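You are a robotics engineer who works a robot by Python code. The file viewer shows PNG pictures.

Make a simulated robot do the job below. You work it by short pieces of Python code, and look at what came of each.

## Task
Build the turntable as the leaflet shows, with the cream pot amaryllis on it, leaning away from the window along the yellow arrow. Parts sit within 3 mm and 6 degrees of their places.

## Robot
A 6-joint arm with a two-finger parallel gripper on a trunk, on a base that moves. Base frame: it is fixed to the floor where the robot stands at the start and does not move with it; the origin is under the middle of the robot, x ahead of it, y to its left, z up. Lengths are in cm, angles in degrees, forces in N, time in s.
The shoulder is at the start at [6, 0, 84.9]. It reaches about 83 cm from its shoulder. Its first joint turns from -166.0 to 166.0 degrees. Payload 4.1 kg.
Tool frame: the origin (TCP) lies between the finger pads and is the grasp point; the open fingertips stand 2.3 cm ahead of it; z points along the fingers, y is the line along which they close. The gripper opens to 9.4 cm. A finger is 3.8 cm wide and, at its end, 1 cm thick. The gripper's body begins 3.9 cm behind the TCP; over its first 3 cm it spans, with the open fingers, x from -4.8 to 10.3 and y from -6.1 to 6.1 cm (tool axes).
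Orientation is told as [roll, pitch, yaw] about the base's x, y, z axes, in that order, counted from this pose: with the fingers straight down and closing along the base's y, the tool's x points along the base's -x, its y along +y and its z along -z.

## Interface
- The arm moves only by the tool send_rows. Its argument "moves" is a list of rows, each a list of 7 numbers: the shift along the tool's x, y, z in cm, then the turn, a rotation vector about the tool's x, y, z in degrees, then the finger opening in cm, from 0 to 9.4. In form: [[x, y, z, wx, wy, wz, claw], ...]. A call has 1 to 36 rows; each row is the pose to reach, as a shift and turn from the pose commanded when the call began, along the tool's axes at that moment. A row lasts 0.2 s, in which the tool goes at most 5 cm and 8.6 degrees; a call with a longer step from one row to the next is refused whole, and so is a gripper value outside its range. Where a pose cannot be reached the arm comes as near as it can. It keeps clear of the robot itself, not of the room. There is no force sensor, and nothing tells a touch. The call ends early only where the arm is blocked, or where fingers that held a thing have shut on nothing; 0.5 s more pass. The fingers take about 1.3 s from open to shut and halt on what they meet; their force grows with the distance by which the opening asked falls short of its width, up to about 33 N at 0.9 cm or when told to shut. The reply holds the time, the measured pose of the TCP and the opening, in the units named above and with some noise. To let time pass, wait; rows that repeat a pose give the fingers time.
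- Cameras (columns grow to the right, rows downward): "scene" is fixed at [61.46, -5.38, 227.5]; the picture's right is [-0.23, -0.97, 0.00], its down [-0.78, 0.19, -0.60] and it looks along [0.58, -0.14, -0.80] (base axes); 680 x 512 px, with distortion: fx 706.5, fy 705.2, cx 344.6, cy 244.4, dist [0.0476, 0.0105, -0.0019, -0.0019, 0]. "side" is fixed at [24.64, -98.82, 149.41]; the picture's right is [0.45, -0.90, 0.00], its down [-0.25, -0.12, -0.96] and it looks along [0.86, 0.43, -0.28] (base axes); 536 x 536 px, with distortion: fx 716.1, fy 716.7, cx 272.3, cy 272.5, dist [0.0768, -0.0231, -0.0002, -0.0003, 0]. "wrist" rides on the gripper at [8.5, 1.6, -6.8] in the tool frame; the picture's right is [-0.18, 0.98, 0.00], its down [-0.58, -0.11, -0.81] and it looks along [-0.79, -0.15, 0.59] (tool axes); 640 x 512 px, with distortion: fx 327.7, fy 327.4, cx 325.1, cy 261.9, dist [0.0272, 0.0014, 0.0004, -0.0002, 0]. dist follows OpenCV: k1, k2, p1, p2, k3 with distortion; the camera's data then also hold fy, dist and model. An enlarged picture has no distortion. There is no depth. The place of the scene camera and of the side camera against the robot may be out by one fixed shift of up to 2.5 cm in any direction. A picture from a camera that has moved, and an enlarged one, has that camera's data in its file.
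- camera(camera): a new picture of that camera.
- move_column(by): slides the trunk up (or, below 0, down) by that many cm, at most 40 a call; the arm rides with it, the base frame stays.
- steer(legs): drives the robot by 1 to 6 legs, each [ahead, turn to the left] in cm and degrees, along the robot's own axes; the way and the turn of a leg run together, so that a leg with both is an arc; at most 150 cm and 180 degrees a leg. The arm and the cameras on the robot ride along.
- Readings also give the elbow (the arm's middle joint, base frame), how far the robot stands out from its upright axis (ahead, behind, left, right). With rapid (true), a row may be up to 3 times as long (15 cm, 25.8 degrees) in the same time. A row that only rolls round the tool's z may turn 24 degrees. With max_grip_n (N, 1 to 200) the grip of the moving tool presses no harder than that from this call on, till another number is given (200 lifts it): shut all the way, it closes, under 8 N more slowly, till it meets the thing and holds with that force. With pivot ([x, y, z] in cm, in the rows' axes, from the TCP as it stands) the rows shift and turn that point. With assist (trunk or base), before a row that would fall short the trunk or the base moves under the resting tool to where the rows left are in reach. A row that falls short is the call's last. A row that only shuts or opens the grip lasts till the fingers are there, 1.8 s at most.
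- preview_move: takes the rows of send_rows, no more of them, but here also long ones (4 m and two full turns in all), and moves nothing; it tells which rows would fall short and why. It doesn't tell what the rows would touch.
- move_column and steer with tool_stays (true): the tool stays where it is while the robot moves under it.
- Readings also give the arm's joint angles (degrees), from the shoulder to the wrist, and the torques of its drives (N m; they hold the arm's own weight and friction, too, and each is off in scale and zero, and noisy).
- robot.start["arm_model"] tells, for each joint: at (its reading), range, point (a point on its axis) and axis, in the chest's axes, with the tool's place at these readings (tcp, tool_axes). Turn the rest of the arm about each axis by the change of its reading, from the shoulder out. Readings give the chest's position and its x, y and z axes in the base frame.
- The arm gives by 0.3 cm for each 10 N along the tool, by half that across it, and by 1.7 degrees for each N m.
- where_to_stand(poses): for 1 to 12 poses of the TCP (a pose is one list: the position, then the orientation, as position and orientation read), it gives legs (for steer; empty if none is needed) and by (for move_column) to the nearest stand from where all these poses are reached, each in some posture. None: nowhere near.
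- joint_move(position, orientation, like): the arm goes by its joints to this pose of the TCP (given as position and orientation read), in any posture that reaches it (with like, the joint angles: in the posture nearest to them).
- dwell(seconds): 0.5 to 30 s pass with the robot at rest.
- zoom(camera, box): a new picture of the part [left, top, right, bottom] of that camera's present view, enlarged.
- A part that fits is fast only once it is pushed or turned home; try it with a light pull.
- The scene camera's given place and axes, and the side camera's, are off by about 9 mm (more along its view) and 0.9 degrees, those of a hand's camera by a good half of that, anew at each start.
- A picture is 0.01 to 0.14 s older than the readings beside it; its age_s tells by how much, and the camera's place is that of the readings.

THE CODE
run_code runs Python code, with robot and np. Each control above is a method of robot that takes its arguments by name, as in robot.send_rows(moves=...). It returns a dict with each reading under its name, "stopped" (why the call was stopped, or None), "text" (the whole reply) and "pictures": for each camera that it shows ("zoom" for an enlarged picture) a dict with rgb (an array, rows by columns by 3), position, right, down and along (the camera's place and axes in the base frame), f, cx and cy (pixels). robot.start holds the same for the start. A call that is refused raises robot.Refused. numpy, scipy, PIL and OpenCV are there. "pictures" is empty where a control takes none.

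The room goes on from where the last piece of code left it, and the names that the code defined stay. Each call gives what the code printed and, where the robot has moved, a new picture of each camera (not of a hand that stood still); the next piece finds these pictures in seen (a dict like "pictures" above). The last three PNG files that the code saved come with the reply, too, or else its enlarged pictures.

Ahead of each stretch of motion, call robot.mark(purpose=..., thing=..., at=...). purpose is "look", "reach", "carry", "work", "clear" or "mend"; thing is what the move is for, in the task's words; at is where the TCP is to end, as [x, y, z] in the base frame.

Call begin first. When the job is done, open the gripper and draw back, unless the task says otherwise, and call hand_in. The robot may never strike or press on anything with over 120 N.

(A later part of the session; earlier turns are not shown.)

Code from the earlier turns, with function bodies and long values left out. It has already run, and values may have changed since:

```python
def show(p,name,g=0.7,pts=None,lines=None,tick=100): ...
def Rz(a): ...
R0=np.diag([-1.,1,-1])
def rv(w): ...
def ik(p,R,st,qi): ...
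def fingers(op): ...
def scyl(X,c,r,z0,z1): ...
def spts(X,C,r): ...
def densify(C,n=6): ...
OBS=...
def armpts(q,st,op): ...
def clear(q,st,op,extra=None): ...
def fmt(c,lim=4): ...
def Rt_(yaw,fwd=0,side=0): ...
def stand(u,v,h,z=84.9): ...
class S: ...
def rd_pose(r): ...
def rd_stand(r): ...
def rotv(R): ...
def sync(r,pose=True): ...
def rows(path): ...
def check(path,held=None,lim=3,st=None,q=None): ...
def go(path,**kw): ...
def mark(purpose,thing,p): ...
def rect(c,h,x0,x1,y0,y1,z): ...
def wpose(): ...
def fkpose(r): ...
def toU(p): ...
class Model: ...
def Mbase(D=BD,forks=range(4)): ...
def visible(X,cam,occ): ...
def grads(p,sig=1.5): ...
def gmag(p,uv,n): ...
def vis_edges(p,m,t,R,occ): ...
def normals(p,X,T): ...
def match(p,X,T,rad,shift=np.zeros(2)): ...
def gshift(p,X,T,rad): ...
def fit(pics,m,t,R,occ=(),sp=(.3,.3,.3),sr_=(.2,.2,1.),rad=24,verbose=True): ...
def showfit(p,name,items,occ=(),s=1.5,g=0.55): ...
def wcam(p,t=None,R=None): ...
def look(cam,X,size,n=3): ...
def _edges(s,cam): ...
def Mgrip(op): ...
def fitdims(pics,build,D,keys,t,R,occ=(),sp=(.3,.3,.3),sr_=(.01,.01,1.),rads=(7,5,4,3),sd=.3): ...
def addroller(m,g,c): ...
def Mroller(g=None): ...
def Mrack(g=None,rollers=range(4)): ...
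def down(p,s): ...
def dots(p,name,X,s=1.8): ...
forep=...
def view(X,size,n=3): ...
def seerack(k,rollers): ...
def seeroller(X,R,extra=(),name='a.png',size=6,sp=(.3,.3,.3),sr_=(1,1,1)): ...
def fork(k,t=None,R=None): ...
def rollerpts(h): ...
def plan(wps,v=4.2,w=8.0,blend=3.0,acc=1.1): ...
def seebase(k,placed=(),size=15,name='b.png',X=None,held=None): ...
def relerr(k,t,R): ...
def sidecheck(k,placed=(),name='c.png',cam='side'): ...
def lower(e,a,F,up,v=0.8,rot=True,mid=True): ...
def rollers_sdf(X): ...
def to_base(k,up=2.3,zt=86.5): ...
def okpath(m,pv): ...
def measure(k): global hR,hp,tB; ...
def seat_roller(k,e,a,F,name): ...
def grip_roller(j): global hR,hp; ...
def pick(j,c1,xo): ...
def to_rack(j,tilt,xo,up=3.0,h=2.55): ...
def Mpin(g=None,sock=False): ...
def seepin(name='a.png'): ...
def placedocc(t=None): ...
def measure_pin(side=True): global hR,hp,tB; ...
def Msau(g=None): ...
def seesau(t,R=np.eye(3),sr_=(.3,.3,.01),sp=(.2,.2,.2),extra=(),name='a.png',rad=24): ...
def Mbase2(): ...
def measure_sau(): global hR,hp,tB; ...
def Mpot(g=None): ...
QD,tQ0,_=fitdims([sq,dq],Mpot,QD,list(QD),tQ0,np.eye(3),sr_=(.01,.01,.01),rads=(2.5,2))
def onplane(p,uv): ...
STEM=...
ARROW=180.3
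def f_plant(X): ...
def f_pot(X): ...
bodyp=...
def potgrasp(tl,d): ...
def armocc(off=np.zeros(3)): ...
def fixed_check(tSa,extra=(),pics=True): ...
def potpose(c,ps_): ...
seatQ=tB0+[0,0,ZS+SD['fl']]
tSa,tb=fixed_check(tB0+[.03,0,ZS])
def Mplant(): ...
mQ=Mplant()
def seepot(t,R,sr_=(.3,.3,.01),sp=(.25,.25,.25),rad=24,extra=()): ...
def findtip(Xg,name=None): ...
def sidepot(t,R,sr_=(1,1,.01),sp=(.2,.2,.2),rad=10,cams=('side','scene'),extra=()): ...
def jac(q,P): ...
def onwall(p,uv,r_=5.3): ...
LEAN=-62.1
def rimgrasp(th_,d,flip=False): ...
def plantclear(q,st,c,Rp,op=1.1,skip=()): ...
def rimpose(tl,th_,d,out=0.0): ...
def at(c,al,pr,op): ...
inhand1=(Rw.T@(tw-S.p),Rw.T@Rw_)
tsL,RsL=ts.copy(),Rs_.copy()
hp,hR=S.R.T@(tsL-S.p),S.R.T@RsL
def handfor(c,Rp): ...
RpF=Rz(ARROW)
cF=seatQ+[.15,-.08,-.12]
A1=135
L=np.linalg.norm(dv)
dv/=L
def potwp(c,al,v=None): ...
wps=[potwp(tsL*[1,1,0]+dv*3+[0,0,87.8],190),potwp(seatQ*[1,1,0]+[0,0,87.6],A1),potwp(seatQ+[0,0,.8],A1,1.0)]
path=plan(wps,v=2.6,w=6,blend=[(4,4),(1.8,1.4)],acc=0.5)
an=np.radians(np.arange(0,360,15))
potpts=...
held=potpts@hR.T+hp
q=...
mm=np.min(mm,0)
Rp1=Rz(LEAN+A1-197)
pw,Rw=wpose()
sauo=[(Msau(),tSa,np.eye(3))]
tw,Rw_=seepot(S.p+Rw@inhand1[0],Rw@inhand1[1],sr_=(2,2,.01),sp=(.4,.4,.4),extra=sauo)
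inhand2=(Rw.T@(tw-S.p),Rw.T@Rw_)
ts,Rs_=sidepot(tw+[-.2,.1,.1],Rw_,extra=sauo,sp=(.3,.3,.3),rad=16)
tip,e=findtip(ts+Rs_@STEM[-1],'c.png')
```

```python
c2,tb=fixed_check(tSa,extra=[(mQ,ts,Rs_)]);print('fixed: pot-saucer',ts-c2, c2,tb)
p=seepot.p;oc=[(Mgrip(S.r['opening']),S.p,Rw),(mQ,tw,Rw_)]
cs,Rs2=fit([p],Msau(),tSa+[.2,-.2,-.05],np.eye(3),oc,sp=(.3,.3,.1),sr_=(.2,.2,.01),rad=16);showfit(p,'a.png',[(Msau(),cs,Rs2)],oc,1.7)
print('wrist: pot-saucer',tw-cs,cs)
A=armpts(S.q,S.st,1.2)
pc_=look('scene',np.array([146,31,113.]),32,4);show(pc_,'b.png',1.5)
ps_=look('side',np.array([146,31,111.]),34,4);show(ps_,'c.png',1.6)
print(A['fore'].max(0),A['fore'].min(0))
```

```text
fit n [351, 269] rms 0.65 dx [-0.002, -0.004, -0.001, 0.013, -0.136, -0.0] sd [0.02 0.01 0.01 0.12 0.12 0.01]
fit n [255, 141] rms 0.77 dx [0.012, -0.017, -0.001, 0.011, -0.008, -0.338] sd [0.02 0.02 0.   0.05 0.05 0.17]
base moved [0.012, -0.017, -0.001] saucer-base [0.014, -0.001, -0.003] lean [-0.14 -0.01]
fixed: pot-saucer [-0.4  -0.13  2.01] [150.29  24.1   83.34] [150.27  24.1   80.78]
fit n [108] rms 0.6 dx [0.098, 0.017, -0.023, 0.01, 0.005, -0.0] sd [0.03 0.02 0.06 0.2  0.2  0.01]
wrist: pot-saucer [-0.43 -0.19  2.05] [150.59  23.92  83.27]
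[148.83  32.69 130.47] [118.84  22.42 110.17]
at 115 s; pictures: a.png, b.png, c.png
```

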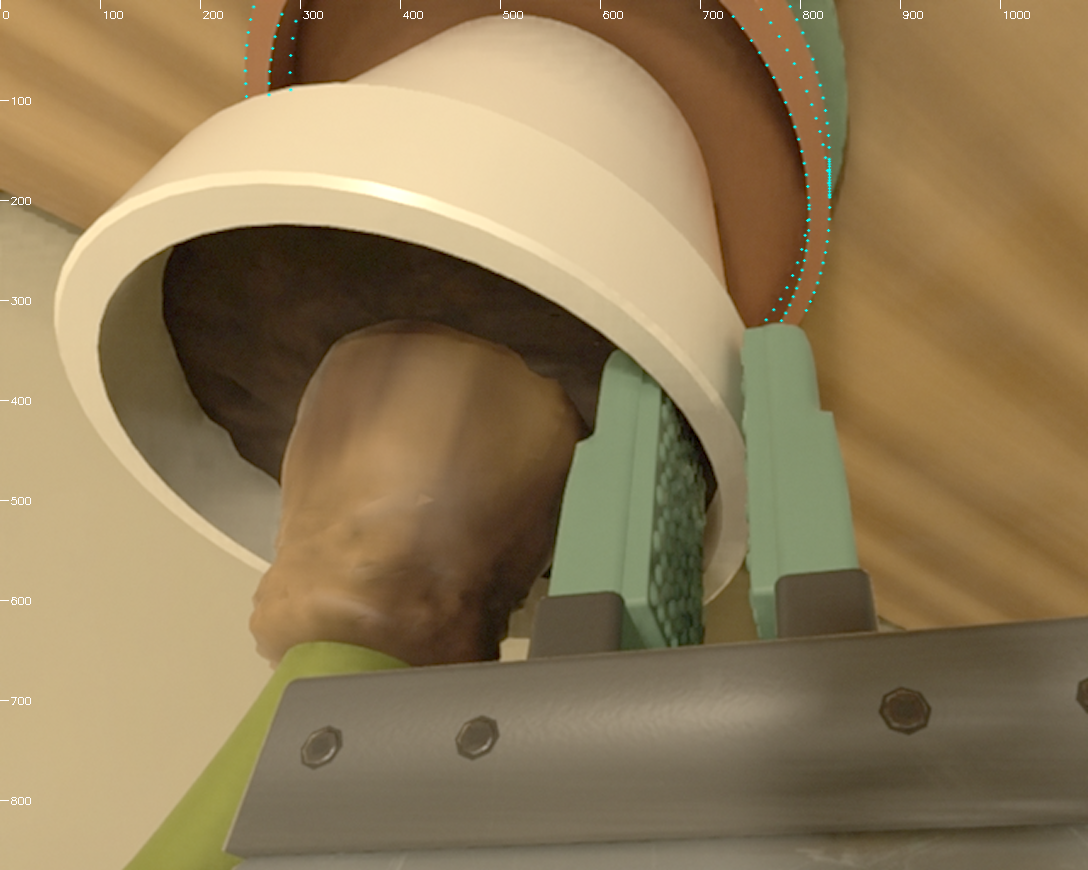

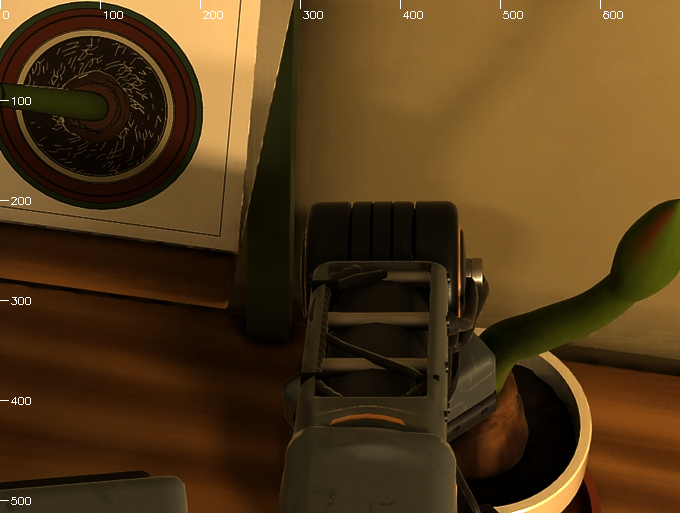

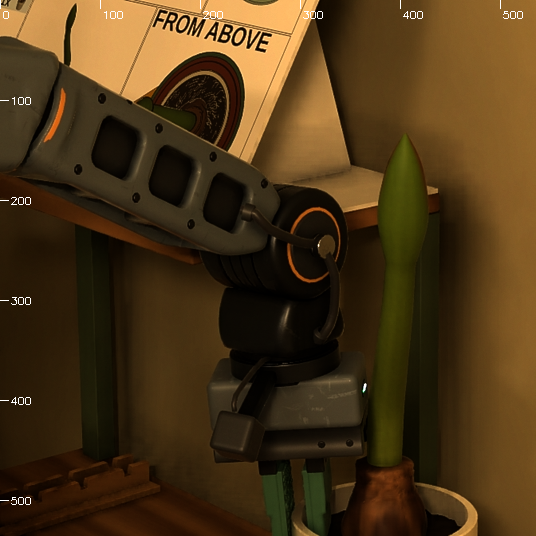

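```python
def tiltR(a): return rv([-a[1],a[0],0])
cnow=np.array([149.88,23.96,85.35]);ctar=np.array([150.28,24.10,84.53-0.08])
dR=tiltR([.53,.25]);pt=ctar+dR@(S.p-cnow);Rt1=dR@S.R
path=plan([(pt+[0,0,.45],Rt1,0.0),(pt,Rt1,0.0)],v=0.35,blend=0.2,acc=0.3)
print(len(path))
mark('carry','cream pot amaryllis',pt); r=go(path)
def meas(tg,Rg,wr=True):
    global ts,Rs_,c2,tb,tip,tw,Rw_,cs
    sauo=[(Msau(),c2,np.eye(3))]
    ts,Rs_=sidepot(tg,Rg,extra=sauo,sp=(.3,.3,.3),rad=14)
    c2,tb=fixed_check(c2,extra=[(mQ,ts,Rs_)]);print('FIXED pot-saucer',ts-c2-[0,0,1.19],'pot-base',ts-tb-[0,0,3.75],'tilt',np.degrees(Rs_[:2,2]))
    try:
        tip,e=findtip(ts+Rs_@STEM[-1],'c.png');d=tip-ts;print('TIP',tip,e,'lean',np.degrees(np.arctan2(d[1],d[0]))%360,'r',np.hypot(d[0],d[1]),'h',d[2])
    except Exception as ex: print('tip fail',ex)
    if wr:
        pw,Rw=wpose();tw,Rw_=seepot(ts+[.28,-.2,-.05],Rs_,sr_=(1,1,.01),sp=(.3,.3,.3),extra=[(Msau(),c2+[.28,-.2,-.05],np.eye(3))])
        oc=[(Mgrip(S.r['opening']),S.p,Rw),(mQ,tw,Rw_)]
        cs,Rs2=fit([seepot.p],Msau(),c2+tw-ts,np.eye(3),oc,sp=(.3,.3,.1),sr_=(.2,.2,.01),rad=16)
        print('WRIST pot',tw,'off',tw-ts,'pot-saucer',tw-cs-[0,0,1.19],'tilt',np.degrees(Rw_[:2,2]),'in hand',Rw.T@(tw-S.p))
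meas(ctar+[0,0,.08],Rp1)
```

```text
5
t 115.9 stopped None at [146.49  27.77  95.12] err [-0.2   0.01 -0.11] [ 0.11 -0.57  0.05] open 1.15 q [  7.4  -3.7 125.   -5.   55.7 -36. ] chest [107.62  23.99  95.91] tq [-0.74, -10.36, 0.33, -8.39, -0.48, -0.36, -0.03]
fit n [332, 136] rms 0.5 dx [0.051, -0.096, 0.033, -0.28, -0.446, 0.0] sd [0.02 0.02 0.01 0.13 0.12 0.01]
fit n [349, 268] rms 0.65 dx [0.0, -0.0, -0.002, -0.051, -0.2, -0.0] sd [0.02 0.01 0.01 0.12 0.13 0.01]
fit n [257, 141] rms 0.78 dx [0.011, -0.02, -0.001, 0.011, -0.006, -0.278] sd [0.02 0.02 0.   0.05 0.05 0.17]
base moved [0.011, -0.02, -0.001] saucer-base [0.015, 0.001, -0.005] lean [-0.2   0.05]
FIXED pot-saucer [ 0.04 -0.1   0.04] pot-base [ 0.06 -0.1   0.03] tilt [-0.45  0.28]
TIP [145.06  16.41 121.85] [0.04 0.04] lean 235.22597322770935 r 9.240619425307903 h 37.28232922205734
fit n [246] rms 0.45 dx [0.015, 0.024, -0.061, -0.014, 0.106, -0.0] sd [0.02 0.03 0.02 0.15 0.11 0.01]
fit n [107] rms 0.6 dx [0.007, -0.009, -0.02, -0.006, -0.017, -0.0] sd [0.03 0.03 0.06 0.2  0.2  0.01]
WRIST pot [150.63  23.83  84.45] off [ 0.29 -0.18 -0.11] pot-saucer [ 0.04 -0.09  0.06] tilt [-0.34  0.29] in hand [-0.01 -4.57 11.23]
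at 116 s; pictures: scene, wrist, side, b.png, c.png, a.png
```

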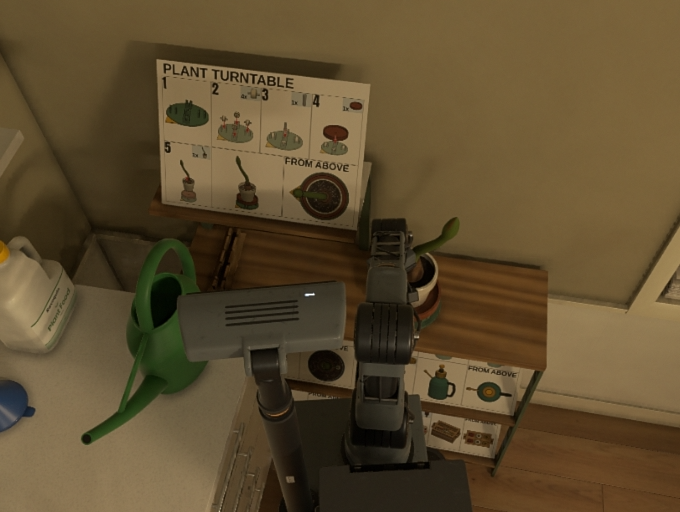

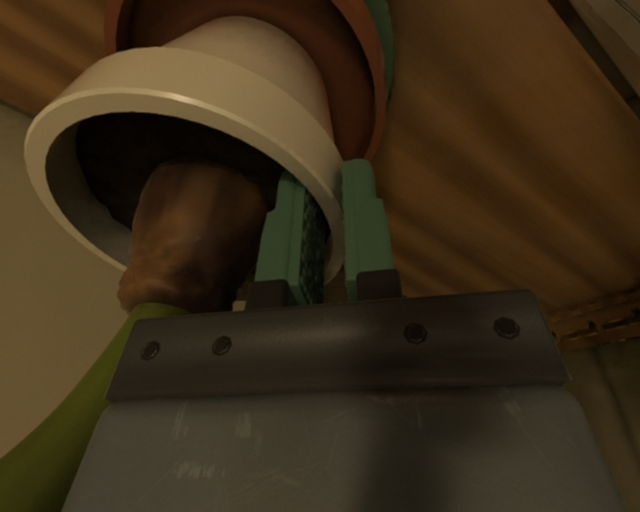

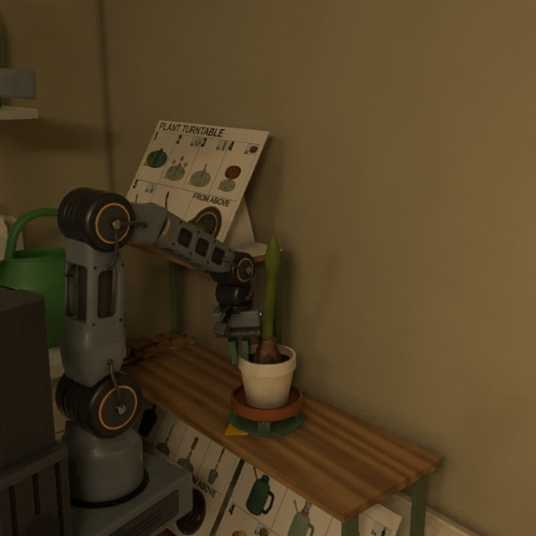

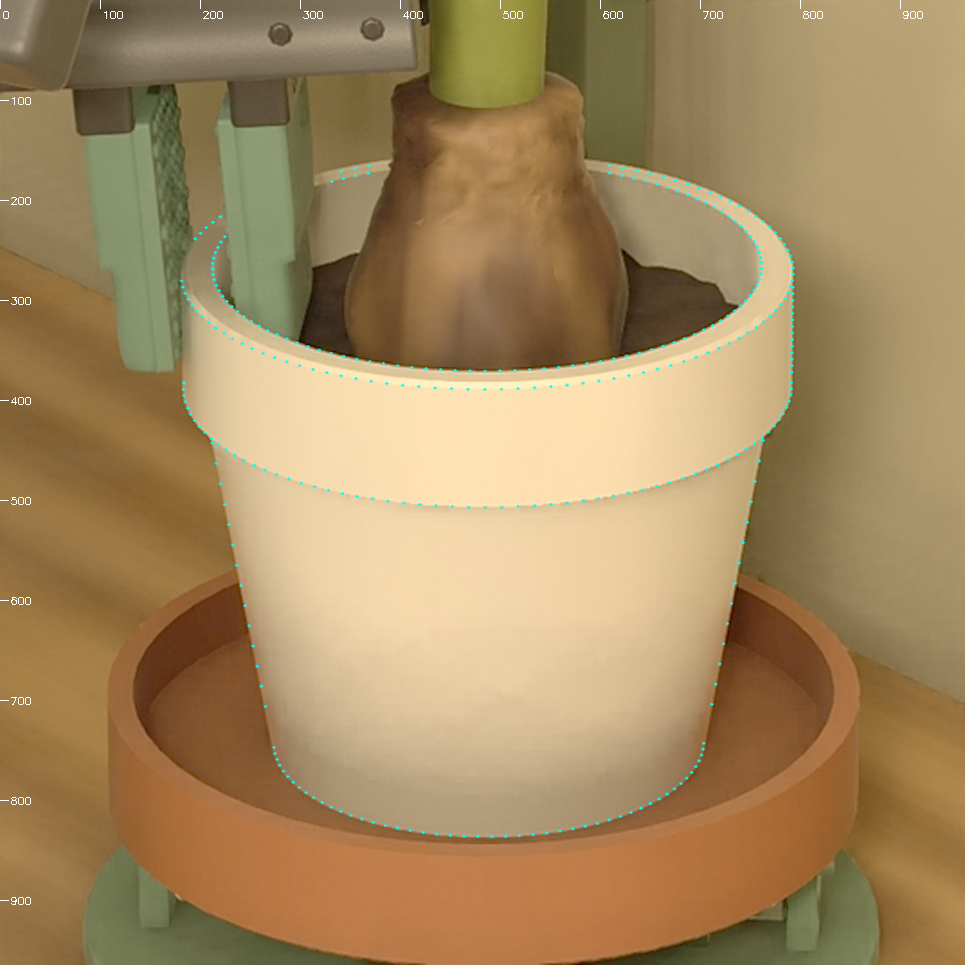

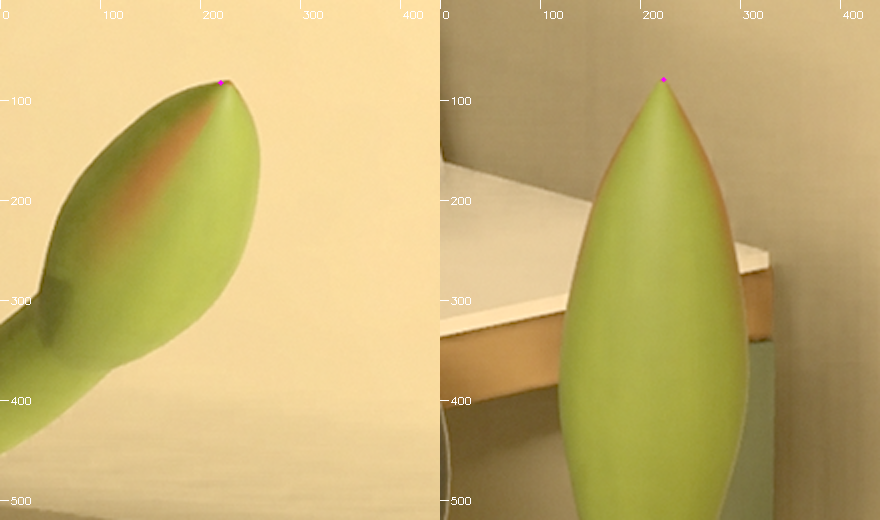

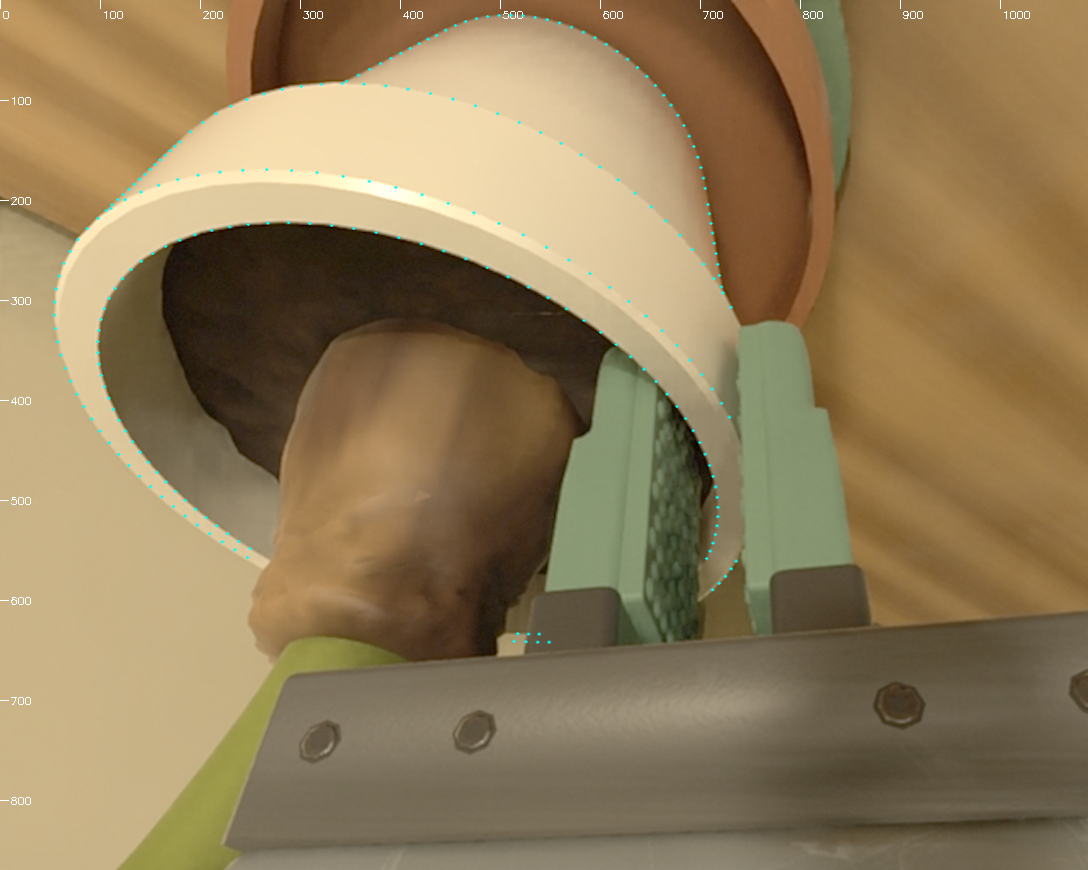

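```python
def rim2(tl,th_,din):
    """pot axis at origin, rim at +x. inner pad's side edges touch the rim symmetrically; din = depth of the inner pad's low corner. returns p,R,w"""
    R=Rz(-90)@rv([-th_,0,0])@rv([0,-tl,0])@R0;H=QD['H']
    ex,ey,ez=R.T
    assert ey[0]>0
    low=1.9*np.sign(-ex[2]+1e-9)
    o=np.zeros(3);o[2]=H-din-(low*ex+2.3*ez)[2]      # inner pad plane origin
    cr=[]
    for s in(-1.9,1.9):
        a=o+s*ex;t=min((H-a[2])/ez[2],2.3);cr.append(a+t*ez)
    o[1]-=(cr[0][1]+cr[1][1])/2;hw=abs(cr[0][1]-cr[1][1])/2
    o[0]+=np.sqrt(QD['Ri']**2-hw**2)-(cr[0][0]+cr[1][0])/2
    xs=np.linspace(-1.9,1.9,77)
    for w in np.arange(.6,3,.005):
        E=o+w*ey+2.3*ez+xs[:,None]*ex
        if np.hypot(E[:,0],E[:,1]).min()>=QD['R']:break
    return o+w/2*ey,R,w,H-E[np.hypot(E[:,0],E[:,1]).argmin(),2]
print(rim2(0,6,1.7)[::2],rimgrasp(6,1.82)[::2])
print(forep.min(0),forep.max(0),bodyp.min(0),bodyp.max(0))
cF=np.array([150.58,23.92,84.45]);res=[]
for al in (115,120,125,130,135):
  for tl in (10,15,20,25):
    for th_ in (20,25,30):
        pr=rim2(tl,th_,1.45);g=at(cF,al,pr,2.4);q,e=ik(g[0],g[1],S.st,np.array([0,-16,139,-27,34,-11.]));c=clear(q,S.st,2.4);pc=plantclear(q,S.st,cF,RpF,2.4)
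        m=min(c[k][0] for k in('upper','leaflet','shelf','posts','saucer','base'))
        if e<.1 and m>2.4 and pc['fore']>3.2: print(al,tl,th_,round(pr[2],2),round(pr[3],2),q.round(0),fmt(c,5),pc)
```

```text
(array([ 5.64,  0.  , 10.68]), np.float64(1.1500000000000004)) (array([ 5.64, -0.  , 10.68]), np.float64(1.1479663883867763))
[10.89  4.   29.5 ] [39.3  30.34 37.46] [ -4.8  -4.7 -15. ] [ 3.7  4.7 -3.9]
115 25 20 1.53 1.79 [  1. -14. 139. -27.  28.   4.] upper/body:3.2 leaflet/body:5.0 {'fing': 0.6, 'body': 1.8, 'cam': 8.1, 'fore': 3.4, 'upp': 24.1}
115 25 25 1.73 2.1 [ -2. -14. 140. -40.  29.  16.] upper/body:2.9 leaflet/fore:5.0 {'fing': 0.6, 'body': 2.4, 'cam': 8.9, 'fore': 4.6, 'upp': 24.0}
120 20 25 1.7 2.0 [ -1. -13. 139. -34.  32.   6.] upper/body:2.6 leaflet/body:4.8 {'fing': 0.6, 'body': 2.3, 'cam': 8.4, 'fore': 4.2, 'upp': 23.9}
120 25 25 1.73 2.1 [ -0. -16. 142. -35.  26.   6.] upper/body:3.9 {'fing': 0.6, 'body': 2.4, 'cam': 8.7, 'fore': 4.3, 'upp': 24.6}
120 25 30 2.01 2.45 [ -3. -15. 143. -49.  27.  20.] upper/fore:3.8 {'fing': 0.6, 'body': 3.0, 'cam': 9.5, 'fore': 5.6, 'upp': 24.5}
125 20 25 1.7 2.0 [  1. -15. 141. -30.  29.  -3.] upper/body:3.6 {'fing': 0.6, 'body': 2.3, 'cam': 8.2, 'fore': 3.9, 'upp': 24.4}
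125 20 30 1.96 2.32 [ -3. -15. 142. -43.  30.  10.] upper/body:3.8 {'fing': 0.6, 'body': 2.9, 'cam': 9.0, 'fore': 5.2, 'upp': 24.4}
125 25 25 1.73 2.1 [  3. -17. 143. -27.  23.  -7.] upper/body:5.0 {'fing': 0.6, 'body': 2.3, 'cam': 8.6, 'fore': 3.8, 'upp': 25.1}
125 25 30 2.01 2.45 [ -1. -17. 145. -44.  23.   9.]  {'fing': 0.6, 'body': 2.9, 'cam': 9.4, 'fore': 5.3, 'upp': 25.0}
130 15 25 1.69 1.95 [  1. -15. 139. -27.  33. -10.] upper/body:3.3 {'fing': 0.6, 'body': 2.2, 'cam': 7.8, 'fore': 3.5, 'upp': 24.2}
130 15 30 1.94 2.25 [ -2. -15. 141. -39.  32.   2.] upper/body:3.6 {'fing': 0.6, 'body': 2.8, 'cam': 8.6, 'fore': 4.9, 'upp': 24.3}
130 20 30 1.96 2.32 [ -0. -17. 144. -38.  26.  -1.] upper/body:4.9 {'fing': 0.6, 'body': 2.8, 'cam': 8.9, 'fore': 4.9, 'upp': 25.0}
130 25 30 2.01 2.45 [  2. -19. 147. -36.  19.  -4.]  {'fing': 0.6, 'body': 2.9, 'cam': 9.2, 'fore': 4.9, 'upp': 25.5}
135 10 25 1.71 1.98 [  1. -14. 138. -26.  36. -15.] upper/body:3.0 {'fing': 0.6, 'body': 2.1, 'cam': 7.4, 'fore': 3.3, 'upp': 24.0}
135 10 30 1.96 2.25 [ -2. -14. 141. -37.  35.  -4.] upper/body:3.5 {'fing': 0.6, 'body': 2.7, 'cam': 8.3, 'fore': 4.7, 'upp': 24.1}
135 15 30 1.94 2.25 [  0. -17. 143. -35.  29.  -8.] upper/body:4.6 {'fing': 0.6, 'body': 2.8, 'cam': 8.5, 'fore': 4.6, 'upp': 24.8}
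135 20 30 1.96 2.32 [  3. -19. 145. -31.  23. -14.]  {'fing': 0.6, 'body': 2.8, 'cam': 8.8, 'fore': 4.3, 'upp': 25.4}
135 25 25 1.73 2.1 [  9. -20. 145.  -4.  20. -42.]  {'fing': 0.6, 'body': 2.2, 'cam': 8.4, 'fore': 3.5, 'upp': 25.7}
at 116 s; pictures: none, as the robot has not moved
```

```python
AE=126;LEAN1=236.3;TURN2=ARROW-LEAN1;A2=AE-TURN2;Rp1=Rz(LEAN1)
cQ=np.array([150.62,23.84,84.38])
pr2=rim2(18,25,1.5);print(pr2[2:],A2)
up=np.array([0,0,1.])
def lifted(g,h,v=None): return (g[0]+up*h,g[1],g[2])+(() if v is None else (v,))
pS,RS_=S.p.copy(),S.R.copy();op_save=S.op;S.op=2.0
wps=[lifted(at(cQ,A1+1,rim2(2,11,1.5),2.1),2.3,1.2),lifted(at(cQ,152,rim2(8,18,1.5),2.3),2.4),lifted(at(cQ,168,rim2(14,23,1.5),2.5),2.4),lifted(at(cQ,A2,pr2,2.6),2.2),lifted(at(cQ,A2,pr2,2.6),.35,0.9)]
path=plan(wps,v=2.5,w=7,blend=[(.7,.7),(1,1),(1,1),(.7,.7)],acc=0.7);S.op=op_save
path=[(pS,RS_,2.0)]+path
check(path,lim=5)
q=S.q
for p,R,o in path:
    q,e=ik(p,R,S.st,q);F=fingers(o)@R.T+p;print(p.round(2),o,q.round(0),plantclear(q,S.st,cQ,Rp1,o),round(float(f_pot((F-cQ)@Rp1).min()),2))
print(robot.preview_move(moves=rows(path))['text'])
```

```text
(np.float64(1.720000000000001), np.float64(2.030858254363931)) 182.0
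16 rows; ikerr 0.0 qmin [   6.  -20.  125.   -9.   39. -139.] qmax [ 32.  -3. 140.  38.  56. -34.] upper/fore@3:2.3 leaflet/fore@3:1.7
[146.7   27.76  95.23] 2.0 [  7.  -3. 125.  -5.  56. -36.] {'fing': 0.6, 'body': 0.1, 'cam': 5.8, 'fore': 4.1, 'upp': 25.5} 0.23
[146.66  27.77  95.53] 2.013 [  7.  -4. 125.  -6.  56. -36.] {'fing': 0.7, 'body': 0.2, 'cam': 5.9, 'fore': 4.3, 'upp': 25.8} 0.38
[146.56  27.8   96.42] 2.052 [  6.  -6. 126.  -7.  55. -35.] {'fing': 0.8, 'body': 0.6, 'cam': 6.4, 'fore': 5.1, 'upp': 26.5} 0.39
[146.45  27.79  97.16] 2.089 [  6.  -8. 126.  -8.  54. -34.] {'fing': 1.0, 'body': 0.9, 'cam': 6.9, 'fore': 5.7, 'upp': 27.1} 0.44
[146.22  27.6   97.48] 2.134 [  6. -10. 128.  -9.  52. -37.] {'fing': 1.0, 'body': 1.0, 'cam': 7.1, 'fore': 5.9, 'upp': 27.8} 0.59
[145.9   27.24  97.58] 2.192 [  7. -12. 130.  -8.  49. -43.] {'fing': 1.0, 'body': 1.2, 'cam': 7.1, 'fore': 5.7, 'upp': 28.5} 0.62
[145.51  26.77  97.6 ] 2.262 [  9. -15. 133.  -5.  45. -53.] {'fing': 1.0, 'body': 1.3, 'cam': 7.2, 'fore': 5.4, 'upp': 29.0} 0.58
[145.17  26.24  97.61] 2.333 [ 12. -18. 135.   0.  41. -65.] {'fing': 1.0, 'body': 1.4, 'cam': 7.2, 'fore': 4.6, 'upp': 29.1} 0.53
[144.89  25.66  97.61] 2.404 [ 16. -19. 137.   8.  39. -80.] {'fing': 1.0, 'body': 1.5, 'cam': 7.2, 'fore': 4.6, 'upp': 29.2} 0.48
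[144.67  25.05  97.58] 2.47 [ 20. -20. 138.  17.  39. -96.] {'fing': 1.0, 'body': 1.6, 'cam': 7.1, 'fore': 5.4, 'upp': 29.1} 0.43
[144.52  24.4   97.53] 2.526 [  25.  -19.  139.   25.   41. -113.] {'fing': 1.0, 'body': 1.6, 'cam': 7.1, 'fore': 5.1, 'upp': 28.8} 0.38
[144.46  23.85  97.46] 2.563 [  28.  -18.  138.   31.   44. -125.] {'fing': 1.0, 'body': 1.6, 'cam': 7.0, 'fore': 3.9, 'upp': 28.4} 0.36
[144.43  23.47  97.27] 2.587 [  31.  -17.  138.   34.   46. -132.] {'fing': 0.9, 'body': 1.6, 'cam': 7.1, 'fore': 3.2, 'upp': 28.2} 0.38
[144.42  23.26  96.75] 2.6 [  32.  -16.  138.   36.   46. -137.] {'fing': 0.8, 'body': 1.8, 'cam': 7.3, 'fore': 3.0, 'upp': 28.1} 0.4
[144.41  23.26  95.88] 2.6 [  32.  -15.  139.   37.   45. -138.] {'fing': 0.6, 'body': 2.1, 'cam': 7.7, 'fore': 3.3, 'upp': 28.2} 0.4
[144.41  23.26  95.54] 2.6 [  32.  -15.  140.   38.   44. -139.] {'fing': 0.6, 'body': 2.2, 'cam': 7.9, 'fore': 3.5, 'upp': 28.2} 0.4
every row is in reach
at 116 s; pictures: scene, wrist, side
```

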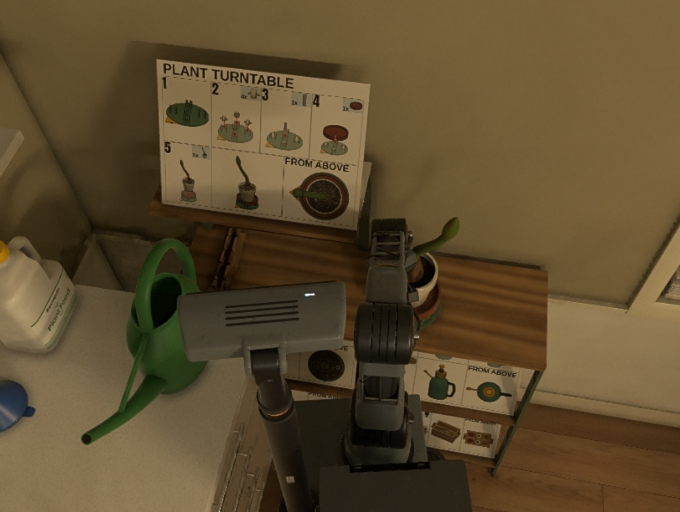

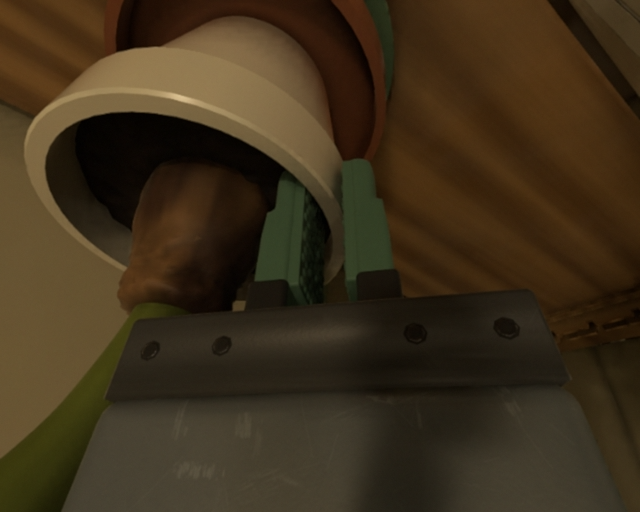

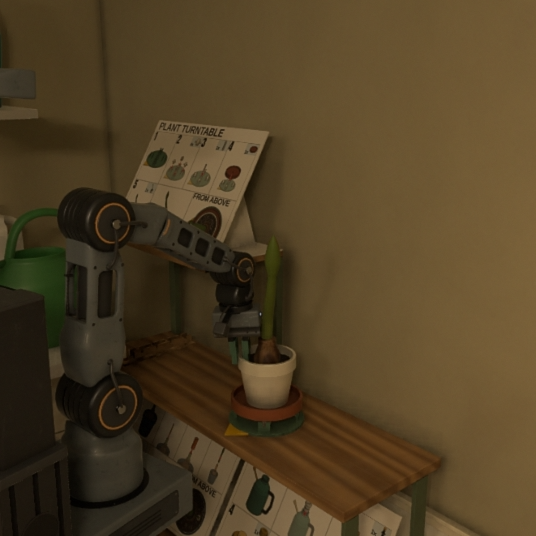

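```python
mark('clear','cream pot amaryllis',S.p); r=go([(S.p,S.R,2.0)])
meas(ts,Rp1)
```

```text
t 116.6 stopped None at [146.56  27.71  95.29] err [-0.14 -0.05  0.06] [0.04 0.07 0.05] open 1.97 q [  7.6  -3.4 124.6  -5.   56.2 -36.2] chest [107.59  24.    95.91] tq [-0.71, -7.71, -0.05, -6.48, -0.16, -0.15, 0.04]
fit n [354, 136] rms 0.48 dx [-0.023, 0.009, -0.028, 0.049, -0.215, 0.0] sd [0.02 0.02 0.01 0.13 0.12 0.01]
fit n [349, 272] rms 0.64 dx [-0.017, 0.016, -0.009, 0.018, -0.116, -0.0] sd [0.02 0.01 0.01 0.12 0.13 0.01]
fit n [255, 141] rms 0.78 dx [0.012, -0.019, -0.001, 0.012, -0.005, -0.275] sd [0.02 0.02 0.   0.05 0.05 0.17]
base moved [0.012, -0.019, -0.001] saucer-base [-0.003, 0.017, -0.015] lean [-0.12 -0.02]
FIXED pot-saucer [ 0.04 -0.1   0.02] pot-base [ 0.04 -0.09  0.  ] tilt [-0.21 -0.05]
TIP [145.17  16.21 121.76] [0.01 0.01] lean 236.63753465413217 r 9.339701743767924 h 37.22503648457521
fit n [283] rms 0.4 dx [-0.017, 0.101, -0.081, 0.001, 0.196, -0.0] sd [0.02 0.02 0.02 0.15 0.11 0.01]
fit n [106] rms 0.6 dx [0.006, -0.011, -0.017, -0.006, -0.012, -0.0] sd [0.03 0.02 0.06 0.2  0.2  0.01]
WRIST pot [150.57  23.91  84.4 ] off [ 0.26 -0.1  -0.13] pot-saucer [ 0.03 -0.09  0.03] tilt [-0.02 -0.05] in hand [-0.11 -4.51 11.26]
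at 117 s; pictures: scene, wrist, side, b.png, c.png, a.png
```

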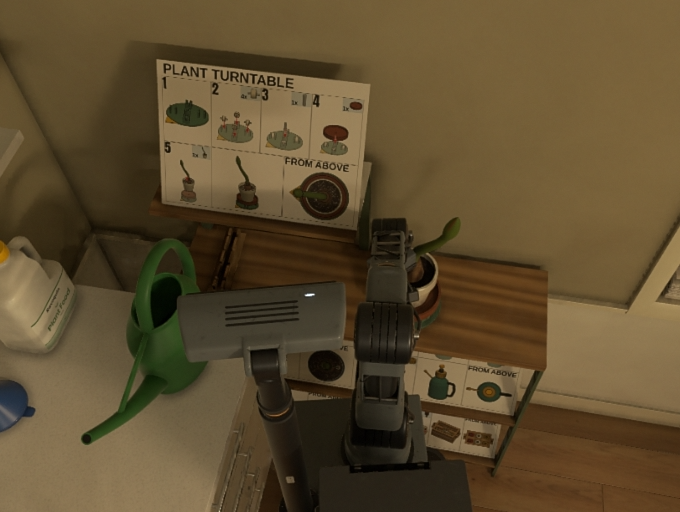

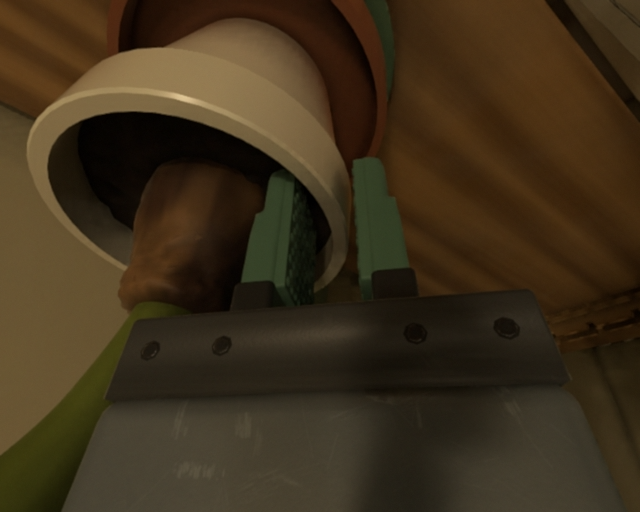

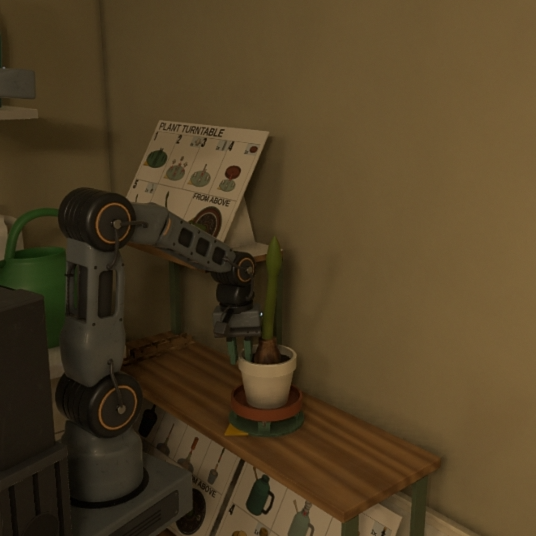

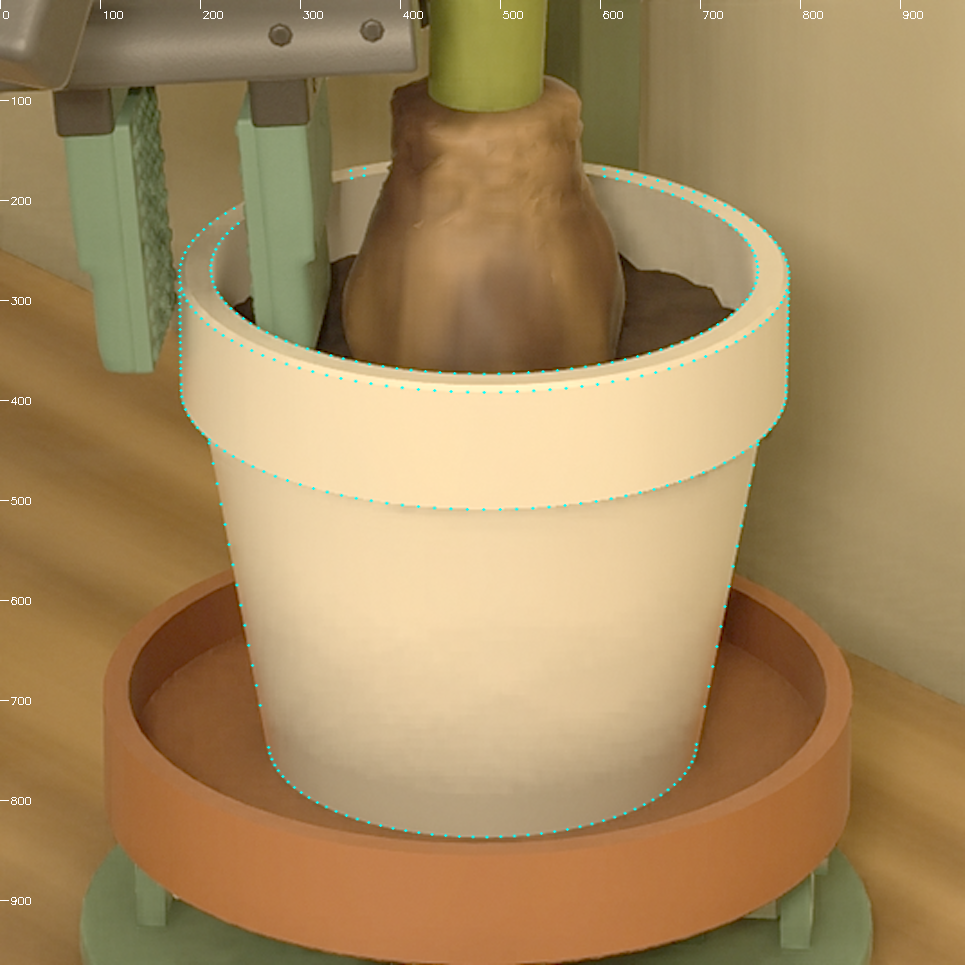

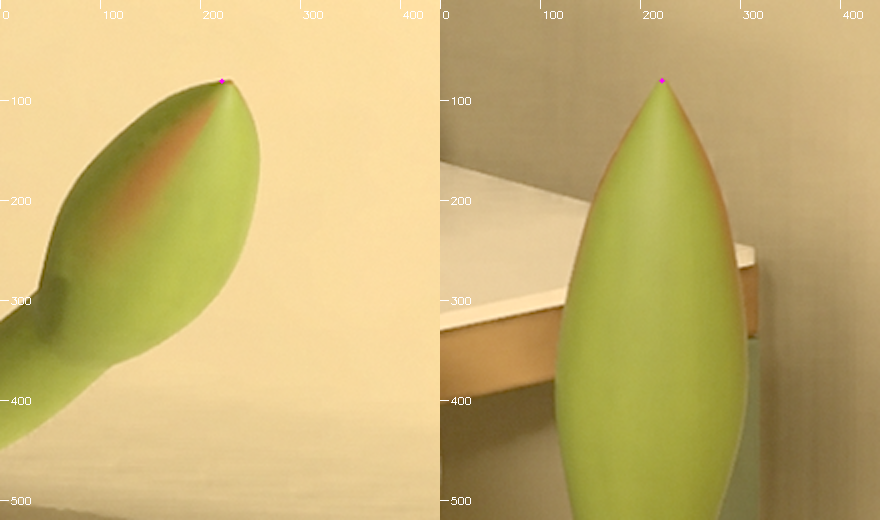

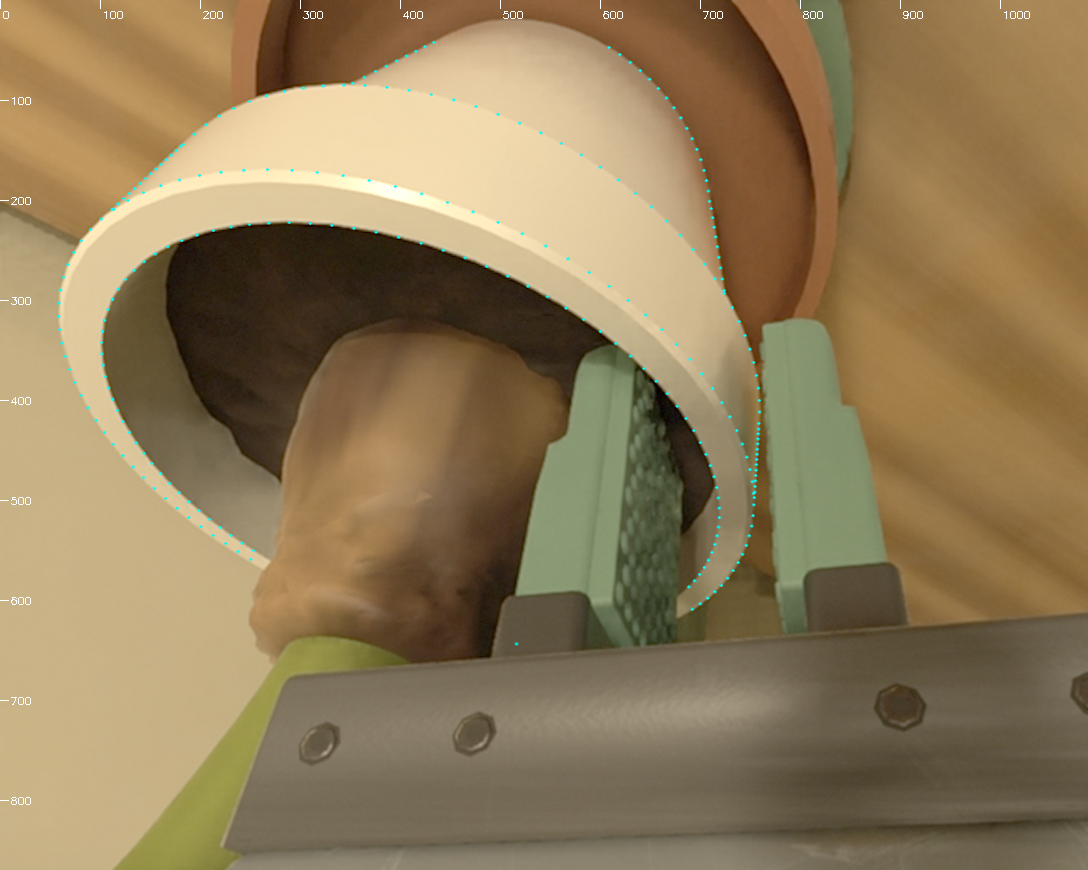

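```python
LEAN1=236.7;TURN2=ARROW-LEAN1;A2=AE-TURN2;Rp1=Rz(LEAN1)
cQ=np.array([150.55,23.90,84.40])
wps=[lifted(at(cQ,A1+2,rim2(4,10,1.5),2.1),2.3,1.2),lifted(at(cQ,152,rim2(9,18,1.5),2.3),2.4),lifted(at(cQ,168,rim2(14,23,1.5),2.5),2.4),lifted(at(cQ,A2,pr2,2.6),2.2),lifted(at(cQ,A2,pr2,2.6),.3,0.9)]
path=plan(wps,v=2.5,w=7,blend=[(.7,.7),(1,1),(1,1),(.7,.7)],acc=0.7)
m=check(path,lim=5)
q=S.q;mm=[]
for p,R,o in path:
    q,e=ik(p,R,S.st,q);F=fingers(o)@R.T+p;pc=plantclear(q,S.st,cQ,Rp1,o);mm.append([pc['fing'],pc['body'],pc['fore'],float(f_pot((F-cQ)@Rp1).min())])
mm=np.array(mm);print(mm.T)
turnp=[at(cQ,a,pr2,1.7) for a in np.linspace(A2,AE-3,9)]
txt=robot.preview_move(moves=rows(path+turnp))['text'];print(txt)
assert 'every row' in txt and mm[:,3].min()>.25 and mm[:,2].min()>2.5 and m['leaflet'][0]>1.9
mark('reach','cream pot amaryllis',path[-1][0]); r=go(path)
meas(ts,Rp1)
```

```text
16 rows; ikerr 0.0 qmin [   7.  -20.  125.   -6.   39. -140.] qmax [ 32.  -4. 140.  38.  56. -36.] upper/fore@0:2.9 leaflet/fore@2:2.4
[[0.6  0.7  0.9  1.   1.   1.   1.   1.   1.   1.   1.   1.   0.9  0.8  0.6  0.6 ]
 [0.1  0.4  0.7  0.9  1.   1.2  1.4  1.5  1.6  1.6  1.6  1.6  1.6  1.9  2.1  2.2 ]
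 [4.2  4.7  5.2  5.4  5.4  5.2  4.7  4.5  5.1  5.5  4.7  3.6  3.1  3.   3.4  3.5 ]
 [0.3  0.35 0.41 0.59 0.67 0.63 0.57 0.51 0.45 0.41 0.37 0.36 0.39 0.4  0.4  0.4 ]]
every row is in reach
t 120.2 stopped None at [144.15  23.33  95.57] err [-0.2   0.06  0.06] [ 0.03  0.02 -0.11] open 2.57 q [  32.   -14.9  139.7   38.    44.7 -139.6] chest [107.6  24.   95.9] tq [-0.55, -5.08, 0.18, -6.98, 0.34, -0.12, -0.01]
fit n [185, 131] rms 0.46 dx [0.007, 0.014, -0.001, 0.133, -0.263, 0.0] sd [0.03 0.03 0.02 0.19 0.2  0.01]
fit n [349, 201] rms 0.64 dx [-0.009, -0.01, 0.003, -0.005, -0.134, 0.0] sd [0.02 0.02 0.02 0.12 0.13 0.01]
fit n [254, 123] rms 0.79 dx [0.013, 0.015, -0.001, 0.013, -0.018, -0.174] sd [0.02 0.02 0.   0.05 0.05 0.18]
base moved [0.013, 0.015, -0.001] saucer-base [-0.013, -0.027, -0.011] lean [-0.13  0.  ]
FIXED pot-saucer [ 0.05 -0.08  0.01] pot-base [ 0.04 -0.11  0.  ] tilt [-0.26 -0.13]
TIP [145.17  16.19 121.77] [0.03 0.03] lean 236.7137471490725 r 9.371234930214563 h 37.23480307479723
fit n [246] rms 0.56 dx [-0.014, 0.081, -0.039, 0.16, 0.322, 0.0] sd [0.02 0.04 0.02 0.19 0.12 0.01]
fit n [101] rms 0.56 dx [-0.006, -0.016, 0.005, -0.005, 0.017, -0.0] sd [0.02 0.1  0.09 0.19 0.19 0.01]
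WRIST pot [150.58  23.91  84.45] off [ 0.27 -0.12 -0.09] pot-saucer [ 0.06 -0.06  0.01] tilt [ 0.06 -0.29] in hand [ 3.59 -0.99 12.15]
at 120 s; pictures: scene, wrist, side, b.png, c.png, a.png
```

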